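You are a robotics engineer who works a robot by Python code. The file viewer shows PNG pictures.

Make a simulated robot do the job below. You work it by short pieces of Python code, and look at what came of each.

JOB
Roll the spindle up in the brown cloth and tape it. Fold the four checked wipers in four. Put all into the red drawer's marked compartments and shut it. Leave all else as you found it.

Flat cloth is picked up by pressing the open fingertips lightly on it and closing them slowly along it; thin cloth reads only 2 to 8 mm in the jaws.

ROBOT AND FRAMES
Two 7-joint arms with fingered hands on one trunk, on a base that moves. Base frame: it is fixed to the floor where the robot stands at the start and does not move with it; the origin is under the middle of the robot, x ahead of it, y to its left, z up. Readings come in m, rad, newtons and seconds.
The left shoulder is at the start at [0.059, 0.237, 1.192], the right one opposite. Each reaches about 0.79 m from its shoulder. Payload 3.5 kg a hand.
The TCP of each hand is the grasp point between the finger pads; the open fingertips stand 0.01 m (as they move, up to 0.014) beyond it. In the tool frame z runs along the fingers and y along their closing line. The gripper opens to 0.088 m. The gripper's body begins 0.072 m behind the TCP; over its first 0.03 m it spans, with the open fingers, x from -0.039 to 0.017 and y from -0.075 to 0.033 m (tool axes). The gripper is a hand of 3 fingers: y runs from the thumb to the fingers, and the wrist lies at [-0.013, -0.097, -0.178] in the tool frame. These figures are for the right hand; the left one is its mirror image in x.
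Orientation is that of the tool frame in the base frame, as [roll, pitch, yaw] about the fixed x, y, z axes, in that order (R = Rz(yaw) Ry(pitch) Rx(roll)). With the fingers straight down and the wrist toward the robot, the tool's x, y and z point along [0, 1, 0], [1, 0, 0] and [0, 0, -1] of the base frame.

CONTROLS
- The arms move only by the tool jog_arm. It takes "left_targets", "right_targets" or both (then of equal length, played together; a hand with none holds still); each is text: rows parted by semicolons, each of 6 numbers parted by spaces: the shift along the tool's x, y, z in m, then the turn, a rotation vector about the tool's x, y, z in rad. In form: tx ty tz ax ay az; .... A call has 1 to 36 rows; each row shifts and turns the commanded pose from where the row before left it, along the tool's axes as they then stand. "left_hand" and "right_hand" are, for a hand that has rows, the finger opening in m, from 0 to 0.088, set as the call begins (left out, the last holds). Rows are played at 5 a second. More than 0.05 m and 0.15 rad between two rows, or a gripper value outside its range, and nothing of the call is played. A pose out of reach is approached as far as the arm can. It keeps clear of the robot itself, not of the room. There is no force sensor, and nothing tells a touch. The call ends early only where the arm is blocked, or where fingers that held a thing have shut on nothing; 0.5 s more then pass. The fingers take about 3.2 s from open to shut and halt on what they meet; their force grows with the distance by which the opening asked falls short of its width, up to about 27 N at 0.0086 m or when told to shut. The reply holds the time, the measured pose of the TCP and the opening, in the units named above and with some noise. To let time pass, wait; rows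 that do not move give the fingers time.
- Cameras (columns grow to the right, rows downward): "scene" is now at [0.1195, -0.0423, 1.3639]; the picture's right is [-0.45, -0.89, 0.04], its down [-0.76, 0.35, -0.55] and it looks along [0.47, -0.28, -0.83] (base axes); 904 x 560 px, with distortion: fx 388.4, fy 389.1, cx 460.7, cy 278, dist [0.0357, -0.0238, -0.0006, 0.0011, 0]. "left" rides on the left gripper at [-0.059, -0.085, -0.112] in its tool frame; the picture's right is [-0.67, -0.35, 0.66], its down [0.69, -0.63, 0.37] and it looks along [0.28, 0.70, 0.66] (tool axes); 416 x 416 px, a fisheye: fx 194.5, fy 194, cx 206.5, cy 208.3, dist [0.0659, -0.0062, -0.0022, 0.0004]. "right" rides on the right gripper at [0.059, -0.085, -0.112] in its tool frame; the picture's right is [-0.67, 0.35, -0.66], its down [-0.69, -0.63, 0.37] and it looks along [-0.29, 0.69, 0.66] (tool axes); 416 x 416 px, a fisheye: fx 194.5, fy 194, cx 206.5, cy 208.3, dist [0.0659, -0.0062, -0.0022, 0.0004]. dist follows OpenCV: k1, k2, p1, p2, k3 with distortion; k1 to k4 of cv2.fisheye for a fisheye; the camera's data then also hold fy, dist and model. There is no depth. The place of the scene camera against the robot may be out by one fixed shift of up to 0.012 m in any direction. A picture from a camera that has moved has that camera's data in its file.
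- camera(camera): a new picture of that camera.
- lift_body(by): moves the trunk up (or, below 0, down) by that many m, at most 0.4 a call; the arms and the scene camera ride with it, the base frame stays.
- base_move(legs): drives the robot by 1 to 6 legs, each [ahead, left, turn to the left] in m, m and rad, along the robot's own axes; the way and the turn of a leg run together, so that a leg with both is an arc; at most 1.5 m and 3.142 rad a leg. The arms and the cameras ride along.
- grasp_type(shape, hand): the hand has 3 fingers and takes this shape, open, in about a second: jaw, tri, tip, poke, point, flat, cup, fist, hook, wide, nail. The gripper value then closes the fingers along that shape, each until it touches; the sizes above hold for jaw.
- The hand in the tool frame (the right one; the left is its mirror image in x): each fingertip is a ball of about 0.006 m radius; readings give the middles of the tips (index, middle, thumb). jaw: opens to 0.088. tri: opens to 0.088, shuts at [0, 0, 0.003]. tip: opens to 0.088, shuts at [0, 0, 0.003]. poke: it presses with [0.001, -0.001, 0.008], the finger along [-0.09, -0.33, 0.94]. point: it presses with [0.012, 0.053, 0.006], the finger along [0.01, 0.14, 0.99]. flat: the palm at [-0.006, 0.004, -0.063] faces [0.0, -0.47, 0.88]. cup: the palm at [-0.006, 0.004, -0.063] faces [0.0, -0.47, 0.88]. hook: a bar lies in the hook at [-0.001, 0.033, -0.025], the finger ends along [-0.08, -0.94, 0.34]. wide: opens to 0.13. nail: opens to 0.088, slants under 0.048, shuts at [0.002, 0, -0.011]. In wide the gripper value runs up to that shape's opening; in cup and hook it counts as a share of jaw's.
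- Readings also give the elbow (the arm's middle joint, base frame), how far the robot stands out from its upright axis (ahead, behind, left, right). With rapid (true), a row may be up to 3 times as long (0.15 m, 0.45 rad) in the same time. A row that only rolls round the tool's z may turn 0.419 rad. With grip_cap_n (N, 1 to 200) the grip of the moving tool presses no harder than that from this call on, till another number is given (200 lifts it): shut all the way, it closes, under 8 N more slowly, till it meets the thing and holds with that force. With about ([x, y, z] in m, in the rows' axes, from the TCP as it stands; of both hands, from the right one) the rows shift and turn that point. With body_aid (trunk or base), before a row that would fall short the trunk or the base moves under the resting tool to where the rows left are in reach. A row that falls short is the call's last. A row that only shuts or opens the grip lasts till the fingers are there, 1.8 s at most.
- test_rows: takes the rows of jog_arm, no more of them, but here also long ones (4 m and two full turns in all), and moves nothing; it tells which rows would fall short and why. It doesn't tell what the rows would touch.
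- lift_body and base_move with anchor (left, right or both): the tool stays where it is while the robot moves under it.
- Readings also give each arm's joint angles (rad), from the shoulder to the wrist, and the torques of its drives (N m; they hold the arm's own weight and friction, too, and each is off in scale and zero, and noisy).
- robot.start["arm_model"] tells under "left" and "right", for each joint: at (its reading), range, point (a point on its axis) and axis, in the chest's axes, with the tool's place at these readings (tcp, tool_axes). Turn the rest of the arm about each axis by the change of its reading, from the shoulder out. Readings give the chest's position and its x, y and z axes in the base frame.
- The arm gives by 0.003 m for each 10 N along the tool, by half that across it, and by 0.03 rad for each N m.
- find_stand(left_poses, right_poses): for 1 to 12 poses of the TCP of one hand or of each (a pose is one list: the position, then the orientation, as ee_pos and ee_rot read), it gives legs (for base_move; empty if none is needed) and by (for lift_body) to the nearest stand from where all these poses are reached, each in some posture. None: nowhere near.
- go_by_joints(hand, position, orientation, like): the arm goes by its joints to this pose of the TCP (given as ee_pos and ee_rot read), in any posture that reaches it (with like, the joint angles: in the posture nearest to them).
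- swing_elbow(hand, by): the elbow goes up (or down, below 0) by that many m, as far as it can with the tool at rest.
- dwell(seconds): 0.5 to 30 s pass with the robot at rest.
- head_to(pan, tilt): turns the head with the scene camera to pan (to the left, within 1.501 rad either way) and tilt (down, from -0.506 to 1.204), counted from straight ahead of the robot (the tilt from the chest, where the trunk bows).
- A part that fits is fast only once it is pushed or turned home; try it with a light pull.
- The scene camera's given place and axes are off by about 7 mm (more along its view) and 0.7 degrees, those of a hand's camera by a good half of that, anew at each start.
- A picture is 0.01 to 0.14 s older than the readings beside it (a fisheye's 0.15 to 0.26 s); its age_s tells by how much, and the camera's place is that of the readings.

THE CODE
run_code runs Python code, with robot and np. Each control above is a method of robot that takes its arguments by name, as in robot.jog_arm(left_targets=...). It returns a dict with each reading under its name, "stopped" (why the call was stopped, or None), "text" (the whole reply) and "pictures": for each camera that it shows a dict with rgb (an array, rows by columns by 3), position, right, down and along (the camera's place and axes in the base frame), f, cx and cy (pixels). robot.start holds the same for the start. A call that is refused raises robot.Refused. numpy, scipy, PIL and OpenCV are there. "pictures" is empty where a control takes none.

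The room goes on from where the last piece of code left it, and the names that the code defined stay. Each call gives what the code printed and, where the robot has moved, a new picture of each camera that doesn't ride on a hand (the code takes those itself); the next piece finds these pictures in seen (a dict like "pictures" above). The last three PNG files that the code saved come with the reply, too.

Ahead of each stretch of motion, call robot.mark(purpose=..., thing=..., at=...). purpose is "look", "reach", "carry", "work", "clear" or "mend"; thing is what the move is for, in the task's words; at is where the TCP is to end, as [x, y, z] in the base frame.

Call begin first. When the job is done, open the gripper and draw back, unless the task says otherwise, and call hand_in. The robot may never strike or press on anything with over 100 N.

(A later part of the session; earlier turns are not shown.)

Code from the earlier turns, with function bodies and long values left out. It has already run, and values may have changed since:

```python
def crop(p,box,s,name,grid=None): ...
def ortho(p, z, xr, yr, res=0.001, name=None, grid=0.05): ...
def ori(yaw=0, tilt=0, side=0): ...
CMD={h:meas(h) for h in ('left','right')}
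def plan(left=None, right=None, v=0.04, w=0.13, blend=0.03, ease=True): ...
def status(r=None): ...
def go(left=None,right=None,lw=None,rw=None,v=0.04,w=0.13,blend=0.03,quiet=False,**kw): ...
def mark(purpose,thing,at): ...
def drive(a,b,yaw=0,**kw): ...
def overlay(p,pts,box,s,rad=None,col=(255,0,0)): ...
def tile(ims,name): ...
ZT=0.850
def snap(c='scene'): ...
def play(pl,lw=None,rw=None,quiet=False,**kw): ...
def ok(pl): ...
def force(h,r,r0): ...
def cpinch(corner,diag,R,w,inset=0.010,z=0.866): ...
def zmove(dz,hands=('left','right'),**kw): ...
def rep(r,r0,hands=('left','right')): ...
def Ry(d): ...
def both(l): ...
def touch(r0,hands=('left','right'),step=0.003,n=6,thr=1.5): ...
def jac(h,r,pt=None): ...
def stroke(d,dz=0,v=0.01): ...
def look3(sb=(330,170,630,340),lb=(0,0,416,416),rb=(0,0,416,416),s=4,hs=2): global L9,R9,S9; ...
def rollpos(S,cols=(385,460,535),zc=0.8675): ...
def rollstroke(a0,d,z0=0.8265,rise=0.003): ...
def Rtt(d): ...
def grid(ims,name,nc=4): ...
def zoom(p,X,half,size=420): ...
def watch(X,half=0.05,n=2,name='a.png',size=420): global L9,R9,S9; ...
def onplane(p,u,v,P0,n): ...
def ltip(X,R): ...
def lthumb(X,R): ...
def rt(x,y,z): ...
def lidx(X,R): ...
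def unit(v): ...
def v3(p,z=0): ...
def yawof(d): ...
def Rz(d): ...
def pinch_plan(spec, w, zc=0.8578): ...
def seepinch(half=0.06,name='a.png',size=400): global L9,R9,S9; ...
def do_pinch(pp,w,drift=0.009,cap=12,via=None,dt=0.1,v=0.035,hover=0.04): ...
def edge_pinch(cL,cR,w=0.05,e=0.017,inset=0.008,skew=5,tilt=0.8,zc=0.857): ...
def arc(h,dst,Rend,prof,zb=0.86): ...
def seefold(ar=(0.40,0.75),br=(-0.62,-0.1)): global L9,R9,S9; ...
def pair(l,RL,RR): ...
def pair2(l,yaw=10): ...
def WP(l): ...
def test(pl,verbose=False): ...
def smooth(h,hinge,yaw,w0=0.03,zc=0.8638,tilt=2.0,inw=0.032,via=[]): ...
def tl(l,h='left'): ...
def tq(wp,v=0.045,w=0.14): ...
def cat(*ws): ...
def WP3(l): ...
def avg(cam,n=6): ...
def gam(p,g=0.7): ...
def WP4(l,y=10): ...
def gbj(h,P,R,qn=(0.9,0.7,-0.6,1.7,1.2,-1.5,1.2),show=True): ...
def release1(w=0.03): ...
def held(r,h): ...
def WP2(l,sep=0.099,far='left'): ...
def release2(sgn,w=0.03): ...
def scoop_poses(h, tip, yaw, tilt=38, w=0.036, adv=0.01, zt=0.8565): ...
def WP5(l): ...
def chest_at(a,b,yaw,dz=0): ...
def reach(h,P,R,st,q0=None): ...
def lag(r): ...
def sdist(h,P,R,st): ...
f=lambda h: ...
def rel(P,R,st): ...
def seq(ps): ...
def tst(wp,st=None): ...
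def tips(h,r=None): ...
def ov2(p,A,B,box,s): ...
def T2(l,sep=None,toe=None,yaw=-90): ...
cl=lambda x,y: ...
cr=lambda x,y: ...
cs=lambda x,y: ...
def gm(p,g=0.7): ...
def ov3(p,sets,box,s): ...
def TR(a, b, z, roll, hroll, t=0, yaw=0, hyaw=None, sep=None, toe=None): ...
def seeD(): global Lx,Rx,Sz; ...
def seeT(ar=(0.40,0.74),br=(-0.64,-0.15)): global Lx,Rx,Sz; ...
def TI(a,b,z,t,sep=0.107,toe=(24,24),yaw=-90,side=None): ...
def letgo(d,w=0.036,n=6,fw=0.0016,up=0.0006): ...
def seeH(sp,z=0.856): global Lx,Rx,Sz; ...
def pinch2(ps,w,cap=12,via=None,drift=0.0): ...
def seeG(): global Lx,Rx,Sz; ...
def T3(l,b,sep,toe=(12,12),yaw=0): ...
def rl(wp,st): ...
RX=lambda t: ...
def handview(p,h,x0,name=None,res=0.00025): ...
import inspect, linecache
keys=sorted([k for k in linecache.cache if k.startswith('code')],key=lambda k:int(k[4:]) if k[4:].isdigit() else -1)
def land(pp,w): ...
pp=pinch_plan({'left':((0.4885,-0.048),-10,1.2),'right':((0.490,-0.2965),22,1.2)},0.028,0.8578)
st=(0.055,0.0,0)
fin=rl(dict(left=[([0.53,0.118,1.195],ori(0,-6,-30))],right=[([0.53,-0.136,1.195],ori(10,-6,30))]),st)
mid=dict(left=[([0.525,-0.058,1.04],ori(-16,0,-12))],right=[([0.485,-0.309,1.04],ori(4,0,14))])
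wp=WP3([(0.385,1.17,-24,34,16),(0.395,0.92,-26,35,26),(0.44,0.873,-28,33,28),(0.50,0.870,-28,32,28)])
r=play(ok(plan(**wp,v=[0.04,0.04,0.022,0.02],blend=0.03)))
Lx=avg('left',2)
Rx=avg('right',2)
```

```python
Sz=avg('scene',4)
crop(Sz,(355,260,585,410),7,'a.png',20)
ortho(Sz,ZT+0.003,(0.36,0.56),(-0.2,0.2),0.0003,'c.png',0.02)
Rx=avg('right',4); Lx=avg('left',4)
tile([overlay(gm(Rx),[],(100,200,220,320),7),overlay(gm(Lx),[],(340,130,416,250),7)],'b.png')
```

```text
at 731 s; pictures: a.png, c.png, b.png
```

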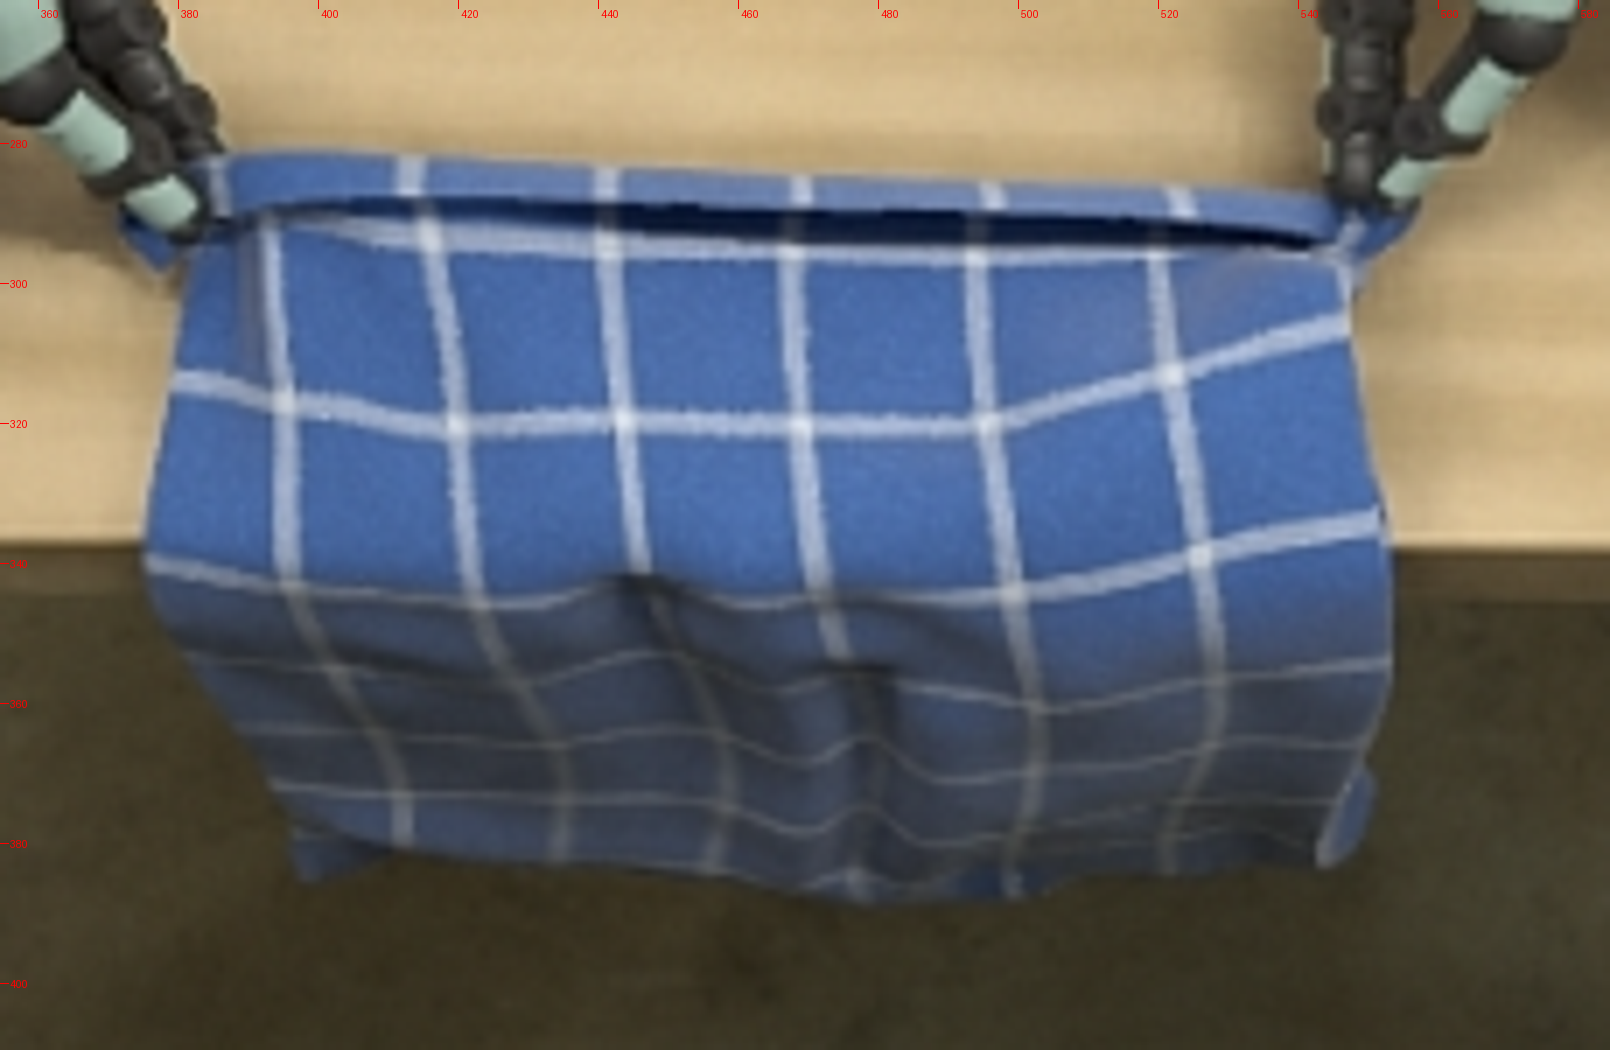

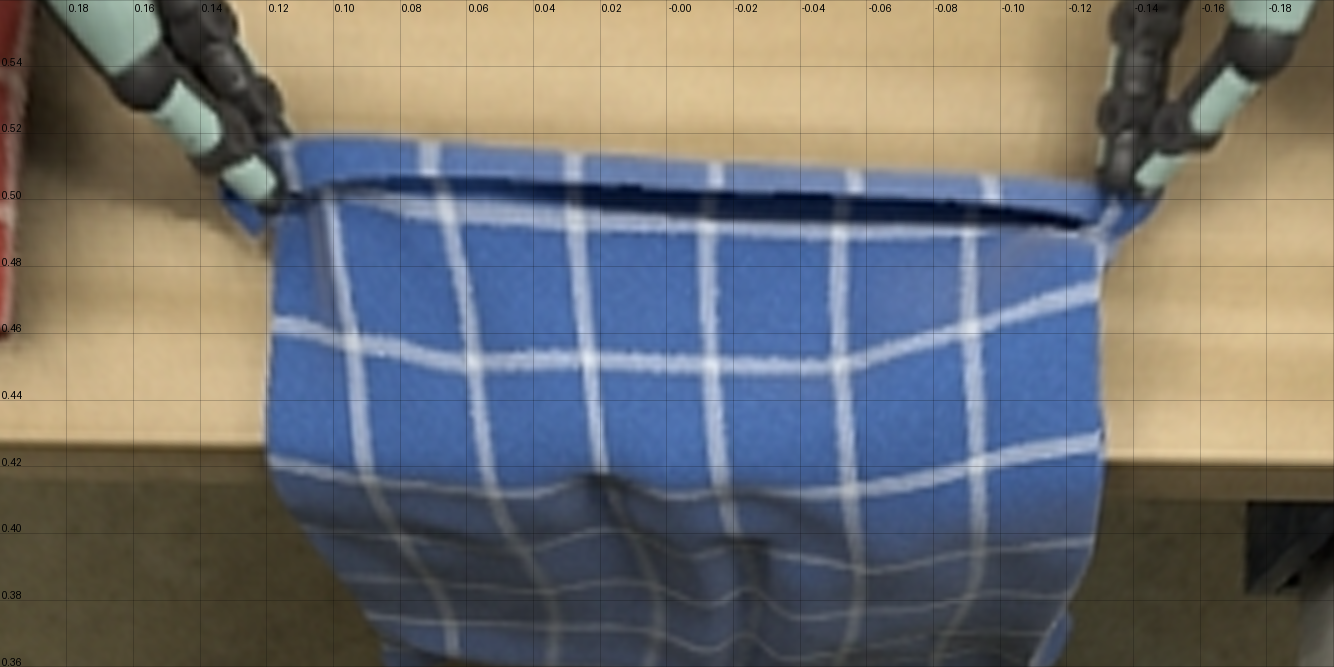

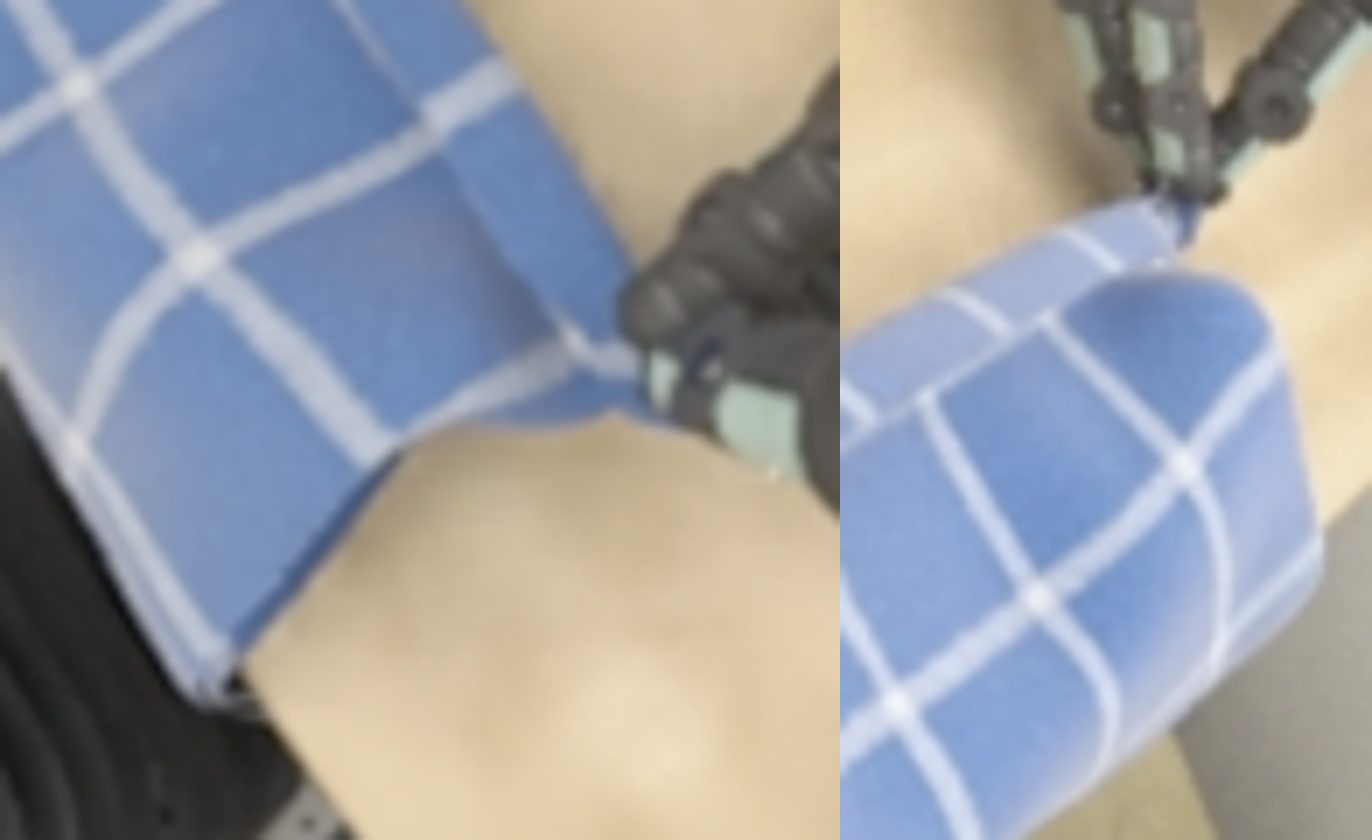

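```python
def WB(l,sep=0.257):
    return dict(left=[([a,b+sep/2,z],ori(0,t,-s)) for a,b,z,t,s,y in l],right=[([a+0.004,b-sep/2,z],ori(y,t,s)) for a,b,z,t,s,y in l])
wp=WB([(0.515,0.022,0.870,-26,30,26),(0.55,0.040,0.871,-22,28,24),(0.59,0.042,0.872,-18,28,22)])
print(tq(wp))
mark('work','blue checked wiper',[0.59,0.042,0.872])
r=play(ok(plan(**wp,v=0.02,blend=0.02)))
print([round(held(r,h),4) for h in ('left','right')])
Sz=avg('scene',3)
ortho(Sz,ZT+0.003,(0.36,0.66),(-0.2,0.25),0.0003,'c.png',0.02)
Rx=avg('right',2); Lx=avg('left',2)
tile([overlay(Lx,[],(100,116,400,416),2.6),overlay(Rx,[],(16,116,316,416),2.6)],'a.png')
```

```text
(4, 'OK')
every row is in reach
left [0.59  0.171 0.872] dP [ 0.2  0.7 -0.2] dR 0.003 w 0.0 elb [0.308 0.433 1.058] q [0.838, 0.892, -0.784, 1.595, 1.525, -1.227, 1.269]
right [ 0.595 -0.086  0.873] dP [0.9 0.1 0.5] dR 0.005 w 0.0 elb [ 0.395 -0.355  1.19 ] q [1.531, 0.812, -1.785, 1.37, 2.241, -0.651, 0.586]
base [0.057 0.004] 0.0 chest [0.061 0.003 1.184] t 733.2 stopped None
[np.float64(0.0079), np.float64(0.0055)]
at 734 s; pictures: scene, c.png, a.png
```

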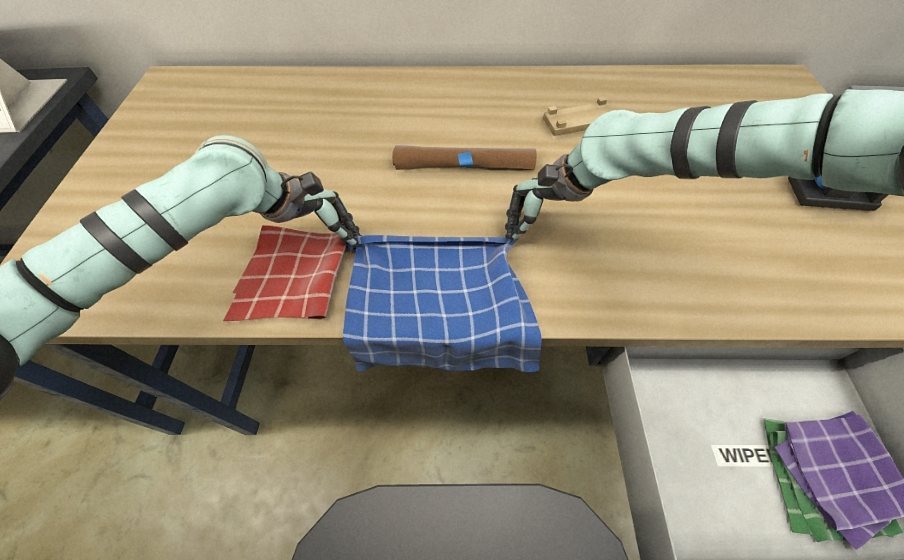

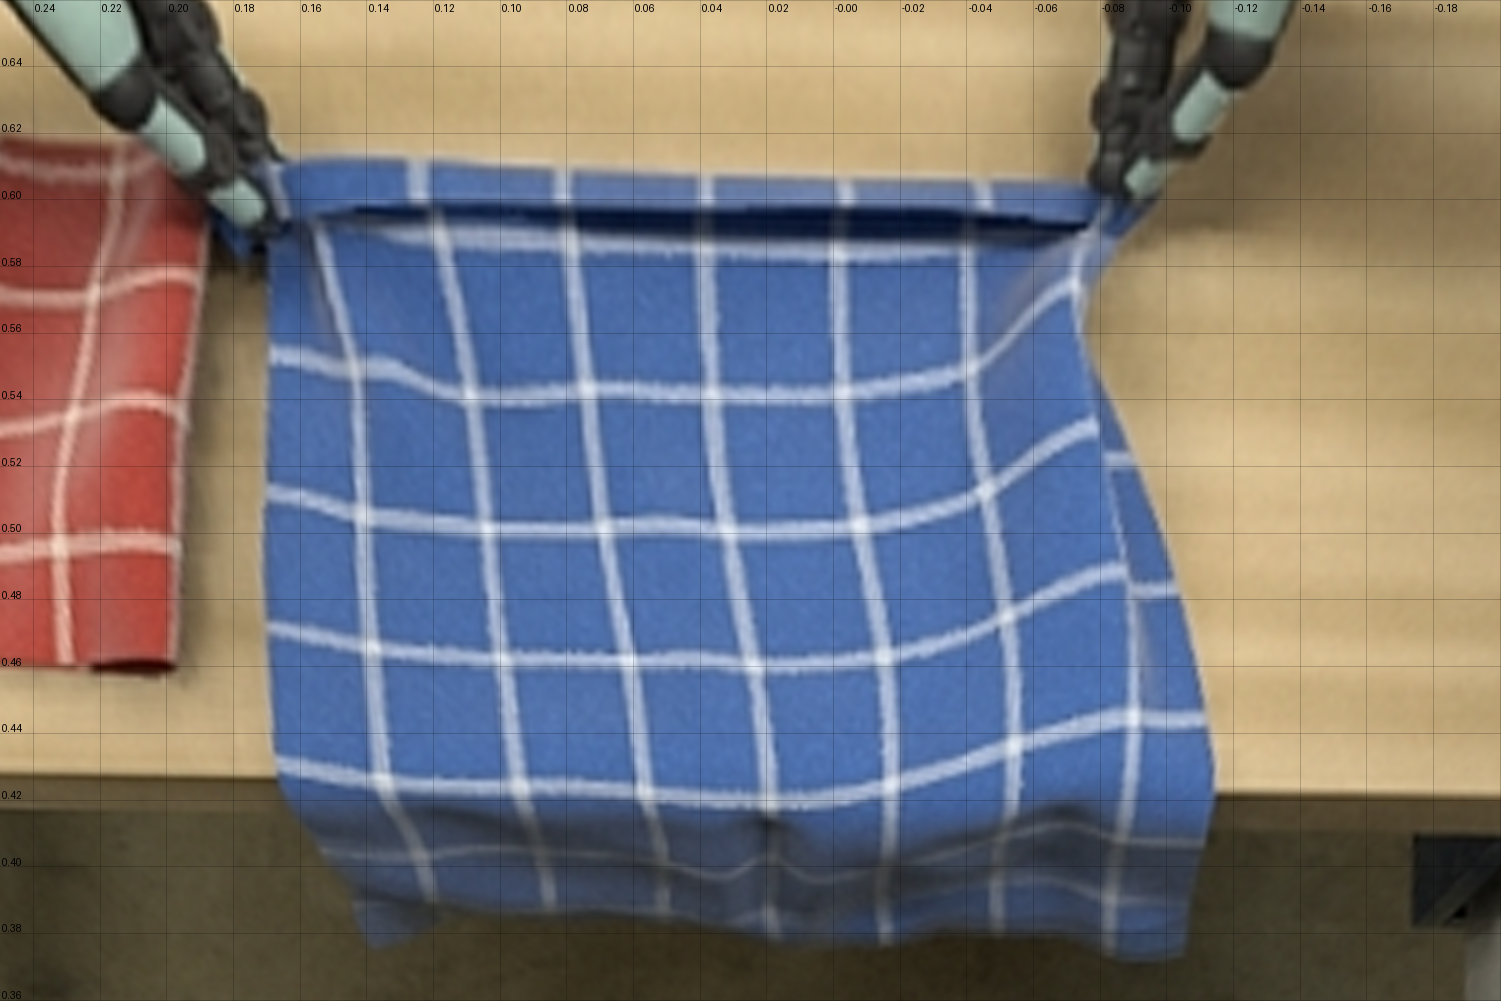

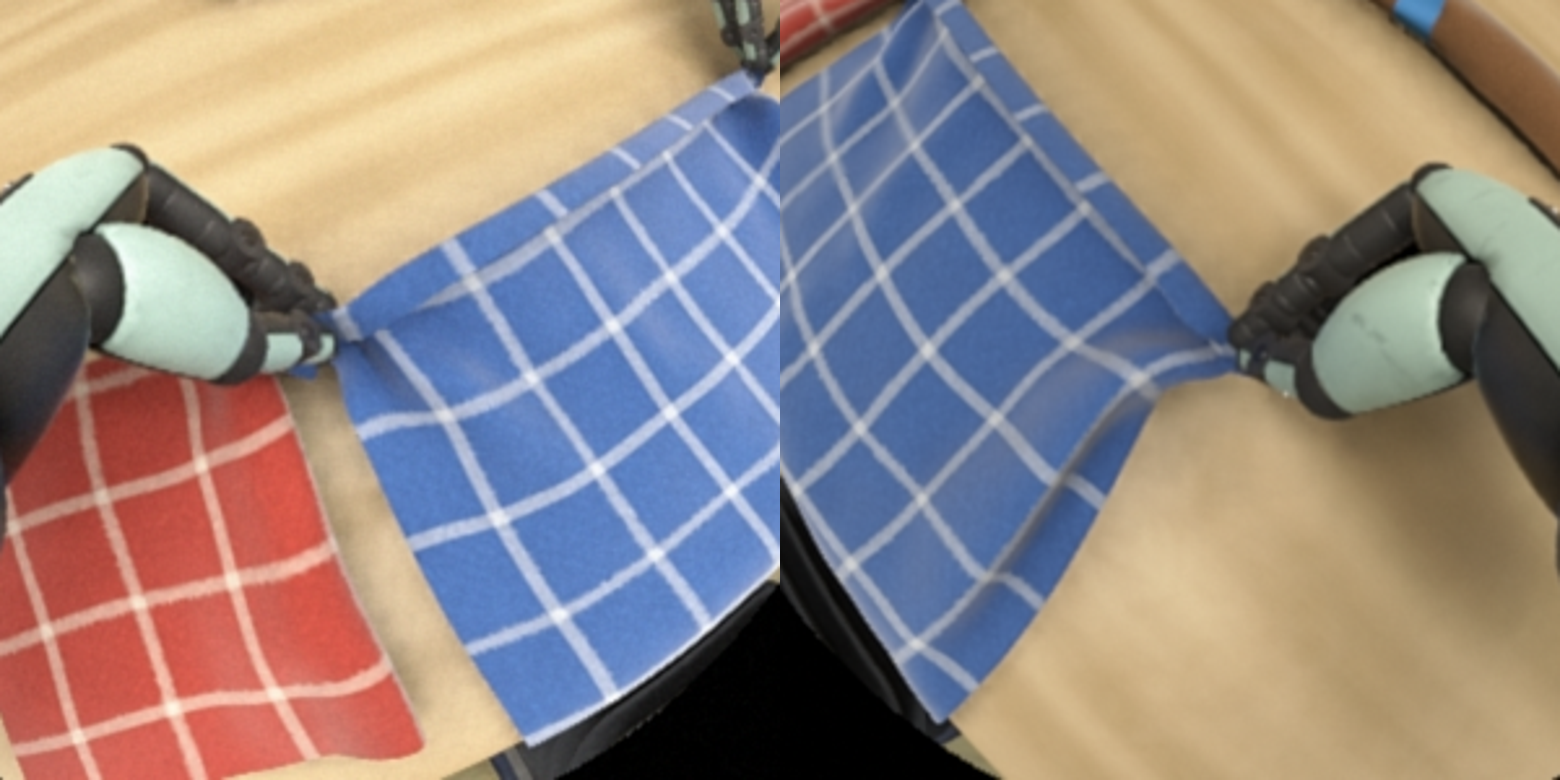

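```python
wp=WB([(0.65,0.036,0.873,-10,30,18),(0.728,0.028,0.874,3,32,12)])
print(tq(wp))
mark('work','blue checked wiper',[0.73,0.028,0.874])
r=play(ok(plan(**wp,v=0.022,blend=0.02)))
print([round(held(r,h),4) for h in ('left','right')])
Sz=avg('scene',3)
ortho(Sz,ZT+0.003,(0.40,0.80),(-0.2,0.25),0.00035,'c.png',0.02)
Rx=avg('right',2); Lx=avg('left',2)
tile([overlay(Lx,[],(100,116,400,416),2.6),overlay(Rx,[],(16,116,316,416),2.6)],'a.png')
```

```text
(5, 'OK')
every row is in reach
left [0.729 0.157 0.874] dP [ 1.2  0.5 -0.5] dR 0.003 w 0.0 elb [0.351 0.357 1.041] q [0.951, 0.614, -0.686, 1.059, 1.363, -0.792, 0.714]
right [ 0.732 -0.101  0.874] dP [ 0.4 -0.1  0.2] dR 0.002 w 0.0 elb [ 0.396 -0.321  1.116] q [1.307, 0.623, -1.429, 0.836, 2.309, -0.508, 0.117]
base [0.057 0.004] 0.0 chest [0.061 0.003 1.185] t 737.1 stopped None
[np.float64(0.008), np.float64(0.0055)]
at 737 s; pictures: scene, c.png, a.png
```

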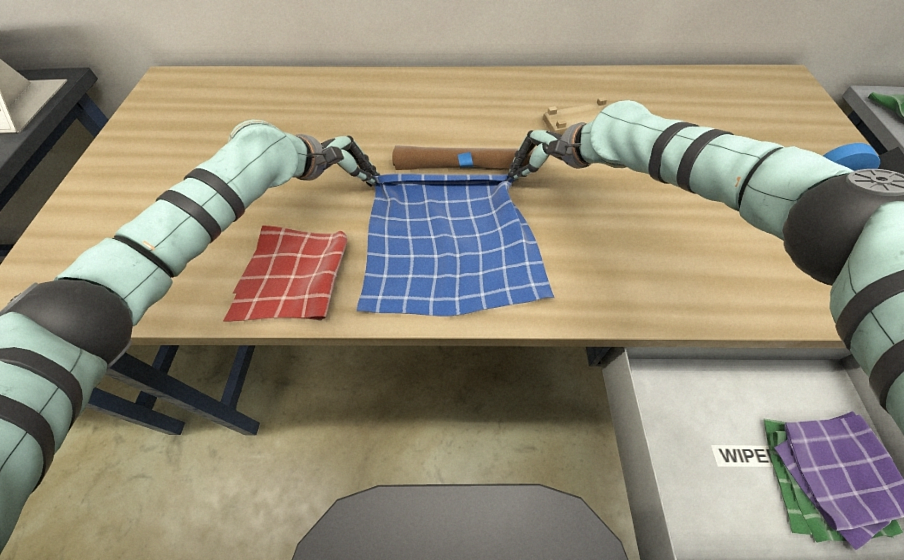

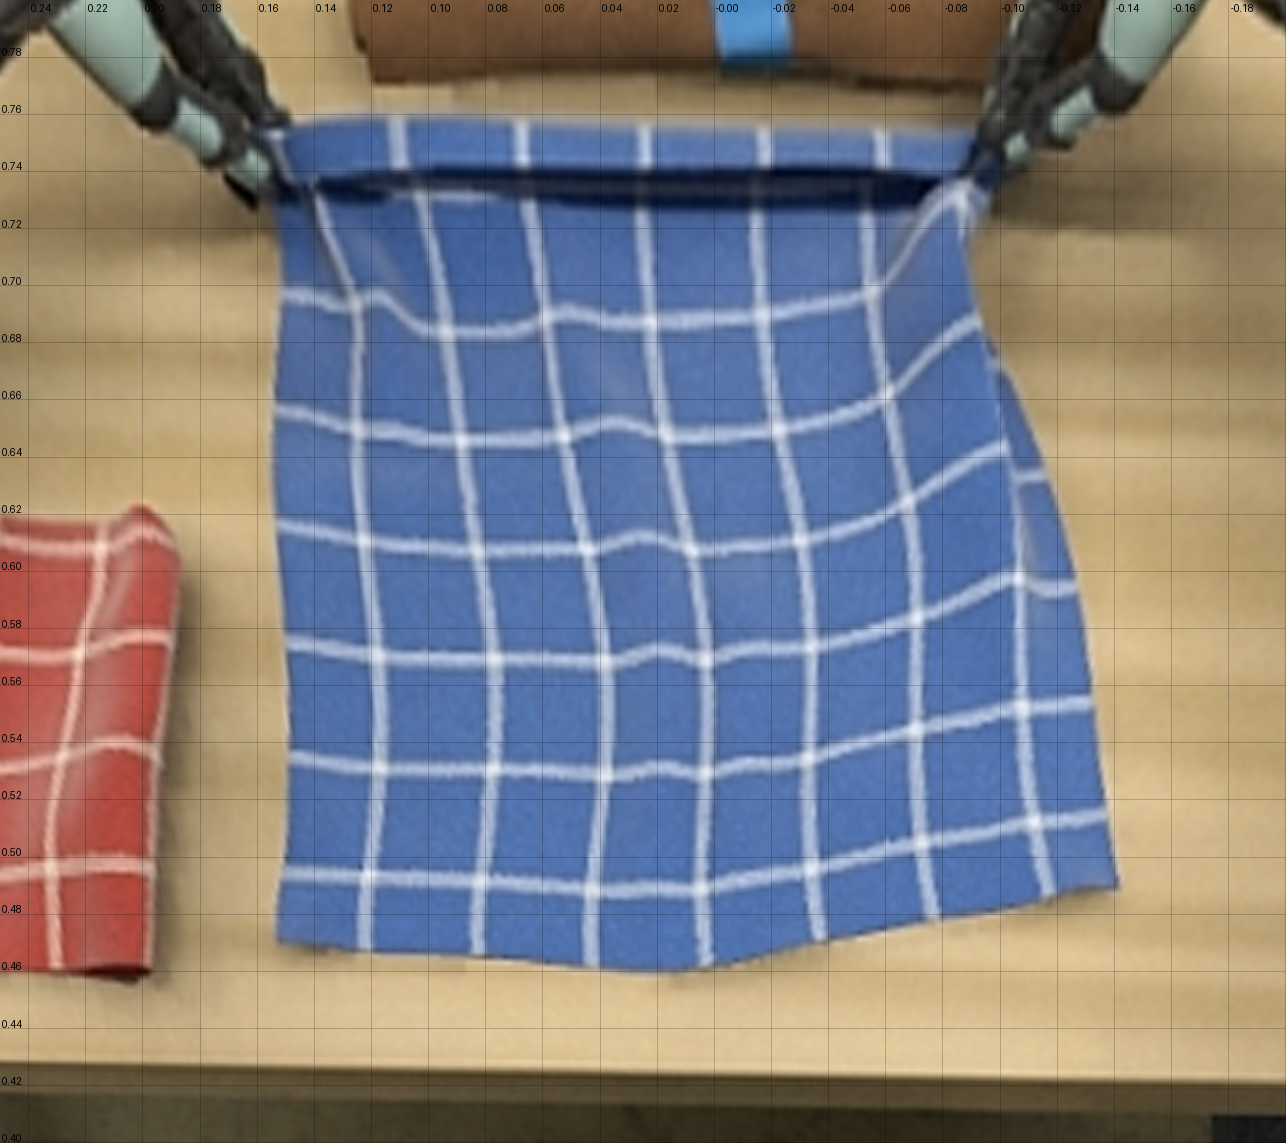

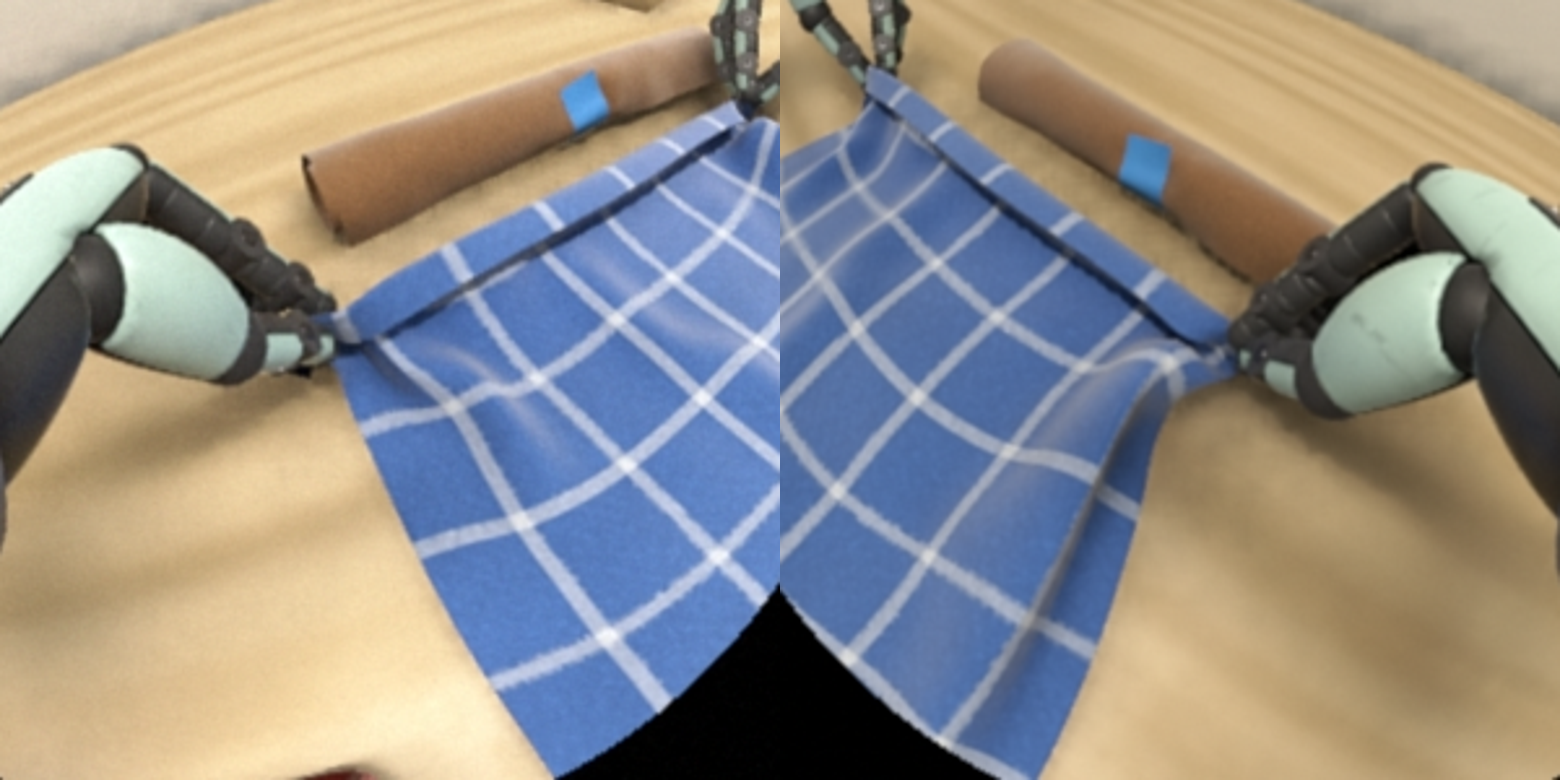

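```python
def WF(l):
    wp=dict(left=[],right=[])
    for a,z,t,s in l:   # s: share of the sideways/skew correction
        wp['left'].append(([a,0.1565-0.026*s,z],ori(4*s,t,-32))); wp['right'].append(([a+0.004+0.012*s,-0.1005-0.026*s,z+0.002*s],ori(12-4*s,t,32)))
    return wp
wp=WF([(0.70,0.91,5,0.15),(0.655,0.958,9,0.5),(0.612,0.984,14,0.85),(0.588,0.972,19,1),(0.54,0.924,32,1),(0.498,0.887,41,1)])
print(tq(wp))
mark('work','blue checked wiper',[0.505,0.002,0.888])
r=play(ok(plan(**wp,v=0.026,blend=0.02)))
print([round(held(r,h),4) for h in ('left','right')])
Sz=avg('scene',3)
ortho(Sz,ZT+0.003,(0.40,0.70),(-0.2,0.25),0.0003,'c.png',0.02)
Rx=avg('right',2); Lx=avg('left',2)
tile([overlay(Lx,[],(100,116,400,416),2.6),overlay(Rx,[],(16,116,316,416),2.6)],'a.png')
```

```text
(9, 'OK')
every row is in reach
left [0.498 0.13  0.887] dP [-0.  -0.4  0. ] dR 0.002 w 0.0 elb [0.092 0.395 0.919] q [-0.014, 0.572, -0.496, 2.133, -0.33, -0.468, 1.415]
right [ 0.513 -0.126  0.89 ] dP [-0.6  0.1  1.4] dR 0.004 w 0.0 elb [ 0.34  -0.437  1.158] q [1.328, 1.065, -2.117, 2.056, 1.758, 1.293, -0.649]
base [0.057 0.004] 0.0 chest [0.059 0.002 1.183] t 740.3 stopped None
[np.float64(0.008), np.float64(0.0055)]
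at 740 s; pictures: scene, c.png, a.png
```

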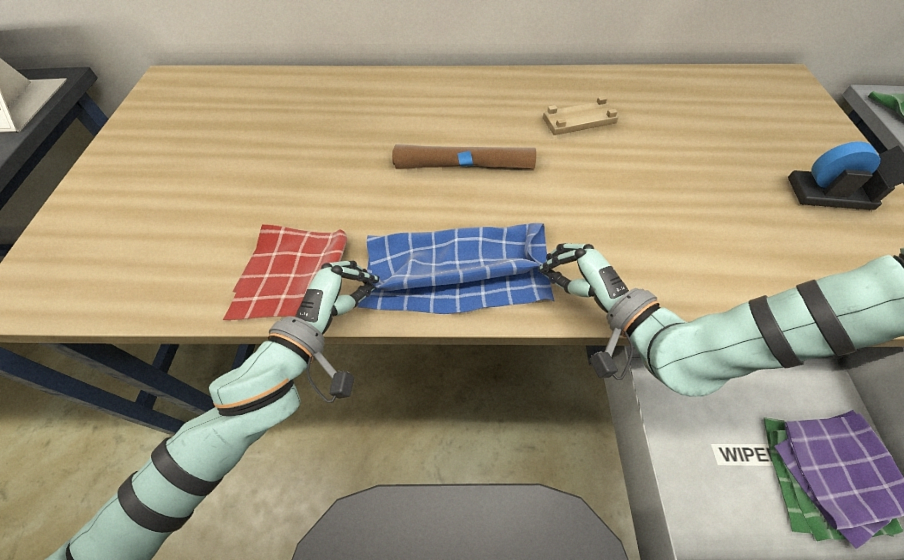

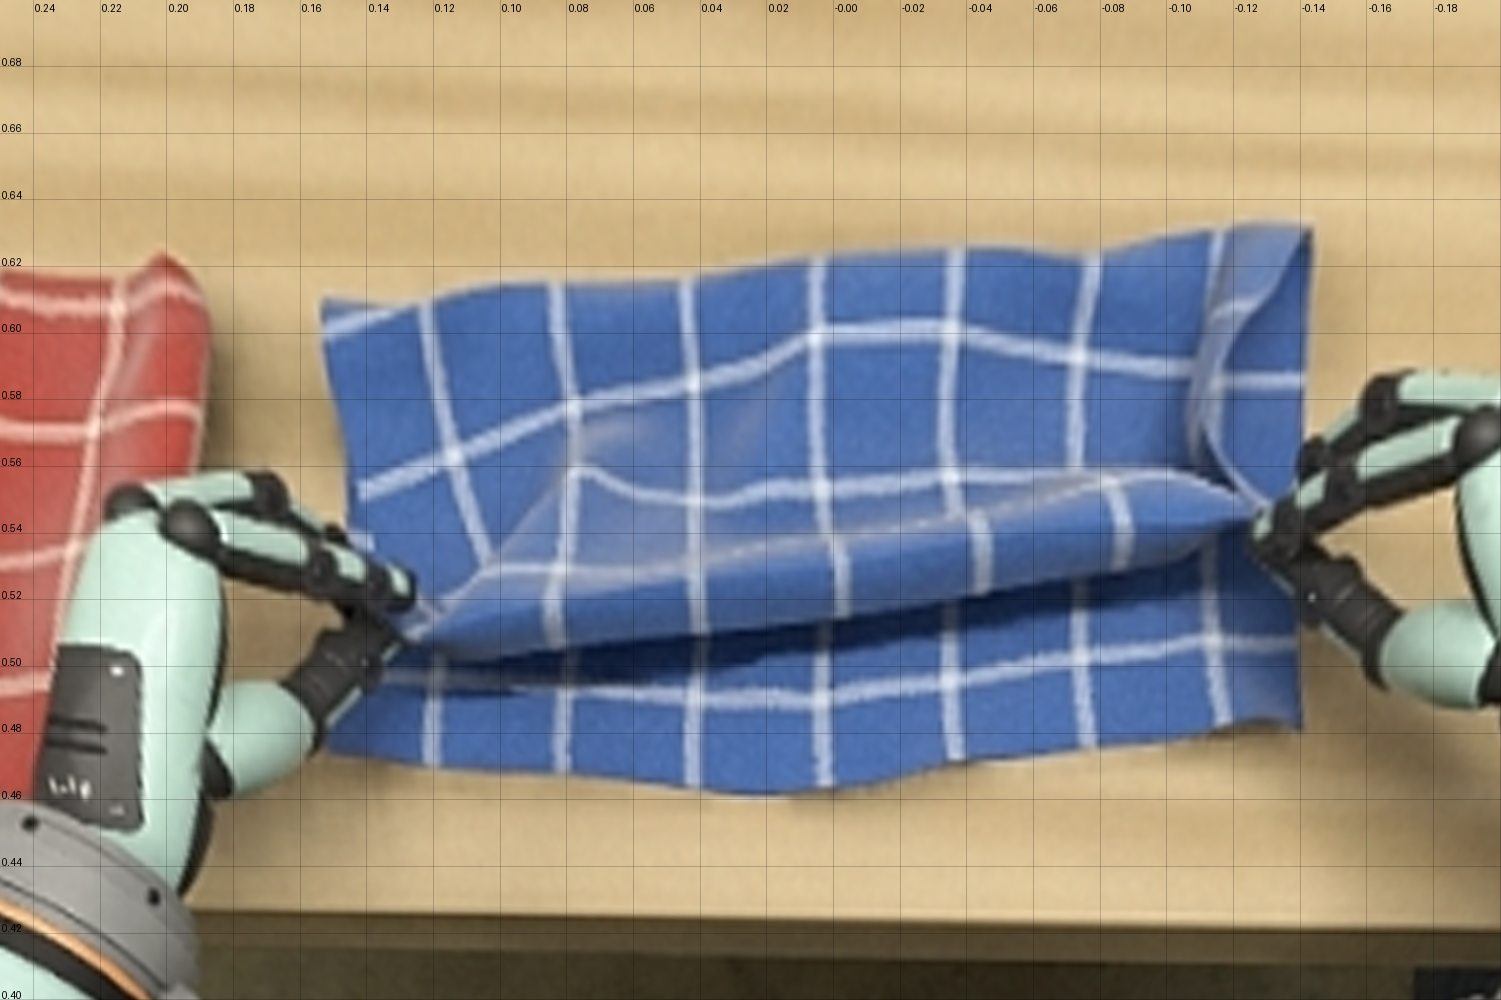

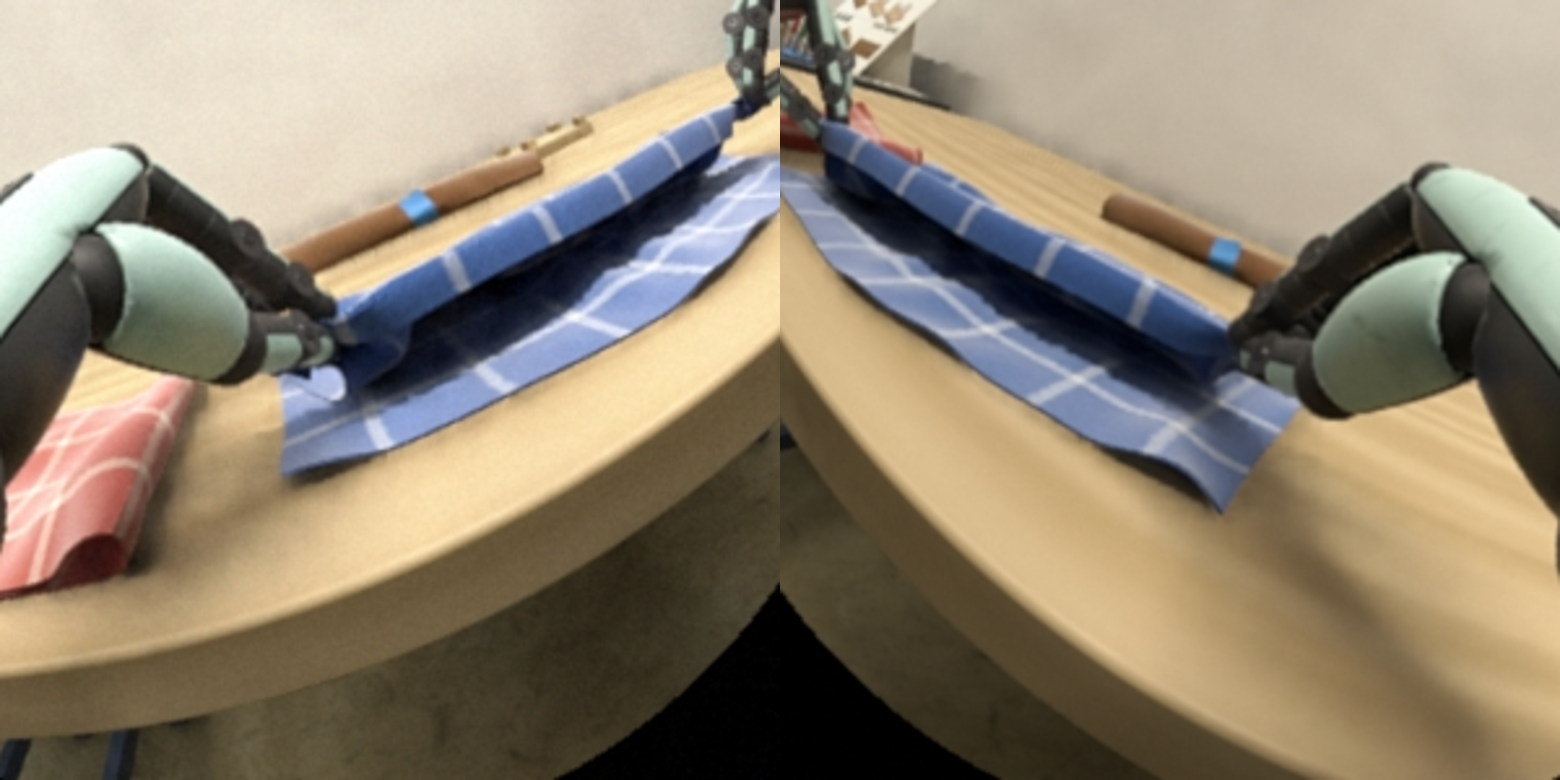

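```python
mark('work','blue checked wiper',[0.48,0.0,0.87])
RL,RR=CMD['left'][1],CMD['right'][1]
r=play(ok(plan(left=[([0.483,0.130,0.877],RL),([0.474,0.129,0.870],RL)],right=[([0.497,-0.128,0.881],RR),([0.487,-0.130,0.870],RR)],v=0.014,blend=0.008)),quiet=True)
mark('clear','blue checked wiper',[0.50,0.0,0.94])
play({h:[(CMD[h][0]+[0,0,0.001*i],CMD[h][1]) for i in range(1,4)] for h in ('left','right')},lw=0.016,rw=0.016,quiet=True)
PL,PR=CMD['left'][0],CMD['right'][0]
r=play(ok(plan(left=[(PL+[-0.022,0.020,0.010],RL),(PL+[-0.02,0.030,0.045],RL),([0.52,0.15,0.96],ori(-25,5,-8))],right=[(PR+[-0.022,-0.022,0.008],RR),(PR+[-0.02,-0.035,0.045],RR),([0.50,-0.16,0.95],ori(0,5,8))],v=[0.015,0.025,0.035],blend=0.015)))
seeT((0.40,0.70),(-0.22,0.38))
```

```text
every row is in reach
right hand would fall short: row 10, 11 (row 10: joint 3, 5 at its end (1 is at the shoulder); short by 0.005 m and 0.087 rad; another posture of the arm reaches the last pose; with body_aid the robot looks for a place from which the rows are in reach)
Traceback (most recent call last):
  File "code254", line 7, in <module>
    r=play(ok(plan(left=[(PL+[-0.022,0.020,0.010],RL),(PL+[-0.02,0.030,0.045],RL),([0.52,0.15,0.96],ori(-25,5,-8))],right=[(PR+[-0.022,-0.022,0.008],RR),(PR+[-0.02,-0.035,0.045],RR),([0.50,-0.16,0.95],ori(0,5,8))],v=[0.015,0.025,0.035],blend=0.015)))
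           ~~^^^^^^^^^^^^^^^^^^^^^^^^^^^^^^^^^^^^^^^^^^^^^^^^^^^^^^^^^^^^^^^^^^^^^^^^^^^^^^^^^^^^^^^^^^^^^^^^^^^^^^^^^^^^^^^^^^^^^^^^^^^^^^^^^^^^^^^^^^^^^^^^^^^^^^^^^^^^^^^^^^^^^^^^^^^^^^^^^^^^^^^^^^^^^^^^^^^^^^^^^^^^^^^^^^^^^^^^^^^^^^^^^^^^^^^^^^^^
  File "code19", line 19, in ok
    if 'every row is in reach' not in r['text']: raise RuntimeError('not in reach')
                                                 ^^^^^^^^^^^^^^^^^^^^^^^^^^^^^^^^^^
RuntimeError: not in reach
at 744 s; pictures: scene
```

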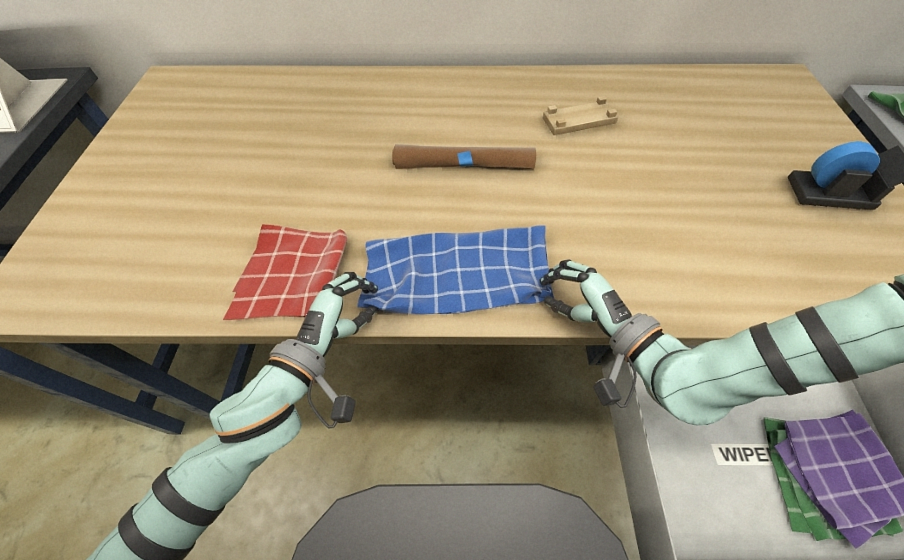

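```python
status()
print([np.round(j['range'],2) if isinstance(j,dict) else j for j in (robot.start['arm_model']['right']['joints'] if 'joints' in robot.start['arm_model']['right'] else [])])
base=dict(left=[(PL+[-0.022,0.020,0.010],RL),(PL+[-0.02,0.030,0.045],RL)],right=[(PR+[-0.022,-0.022,0.008],RR),(PR+[-0.02,-0.035,0.045],RR)])
print(tq(base))
for e in (([0.52,-0.17,0.96],ori(10,10,25)),([0.54,-0.17,0.97],ori(15,0,30)),([0.50,-0.17,0.96],ori(-15,25,10)),([0.50,-0.17,0.96],ori(25,10,15)),([0.50,-0.17,0.96],ori(-25,10,10))):
    print(e[0],tq(cat(base,dict(left=[([0.52,0.15,0.96],ori(-25,5,-8))],right=[e]))))
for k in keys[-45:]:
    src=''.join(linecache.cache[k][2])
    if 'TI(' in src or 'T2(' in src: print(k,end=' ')
```

```text
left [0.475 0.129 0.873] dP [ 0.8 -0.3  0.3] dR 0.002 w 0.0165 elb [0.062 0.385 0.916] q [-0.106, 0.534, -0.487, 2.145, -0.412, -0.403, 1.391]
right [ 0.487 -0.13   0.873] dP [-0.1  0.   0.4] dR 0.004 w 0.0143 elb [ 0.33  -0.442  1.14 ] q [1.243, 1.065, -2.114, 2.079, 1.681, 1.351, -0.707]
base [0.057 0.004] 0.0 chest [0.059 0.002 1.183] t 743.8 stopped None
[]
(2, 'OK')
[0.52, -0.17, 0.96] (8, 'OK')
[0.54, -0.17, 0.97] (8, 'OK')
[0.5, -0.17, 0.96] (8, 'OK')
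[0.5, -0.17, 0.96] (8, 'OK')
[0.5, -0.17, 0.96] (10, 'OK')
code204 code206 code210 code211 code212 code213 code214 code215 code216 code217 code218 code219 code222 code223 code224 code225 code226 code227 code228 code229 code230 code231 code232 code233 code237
at 744 s; pictures: scene
```

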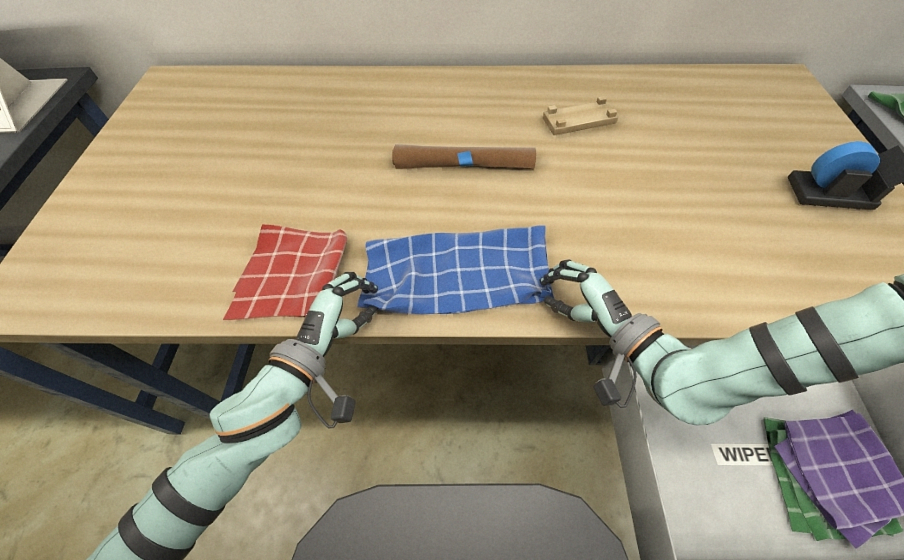

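```python
r=play(ok(plan(**base,v=[0.015,0.022],blend=0.015)))
Sz=avg('scene',3)
ortho(Sz,ZT+0.003,(0.40,0.70),(-0.2,0.38),0.00033,'c.png',0.02)
Rx=avg('right',2); Lx=avg('left',2)
tile([overlay(Lx,[],(140,116,416,380),3.1),overlay(Rx,[],(0,116,276,380),3.1)],'a.png')
```

```text
every row is in reach
left [0.455 0.159 0.918] dP [0.6 0.2 0.2] dR 0.002 w 0.0165 elb [0.051 0.426 0.945] q [-0.161, 0.693, -0.421, 2.33, -0.264, -0.494, 1.417]
right [ 0.467 -0.165  0.919] dP [ 0.1 -0.1  0.7] dR 0.004 w 0.0143 elb [ 0.297 -0.477  1.186] q [1.326, 1.272, -2.183, 2.244, 1.635, 1.292, -0.667]
base [0.057 0.004] 0.0 chest [0.059 0.002 1.184] t 745.2 stopped None
at 745 s; pictures: scene, c.png, a.png
```

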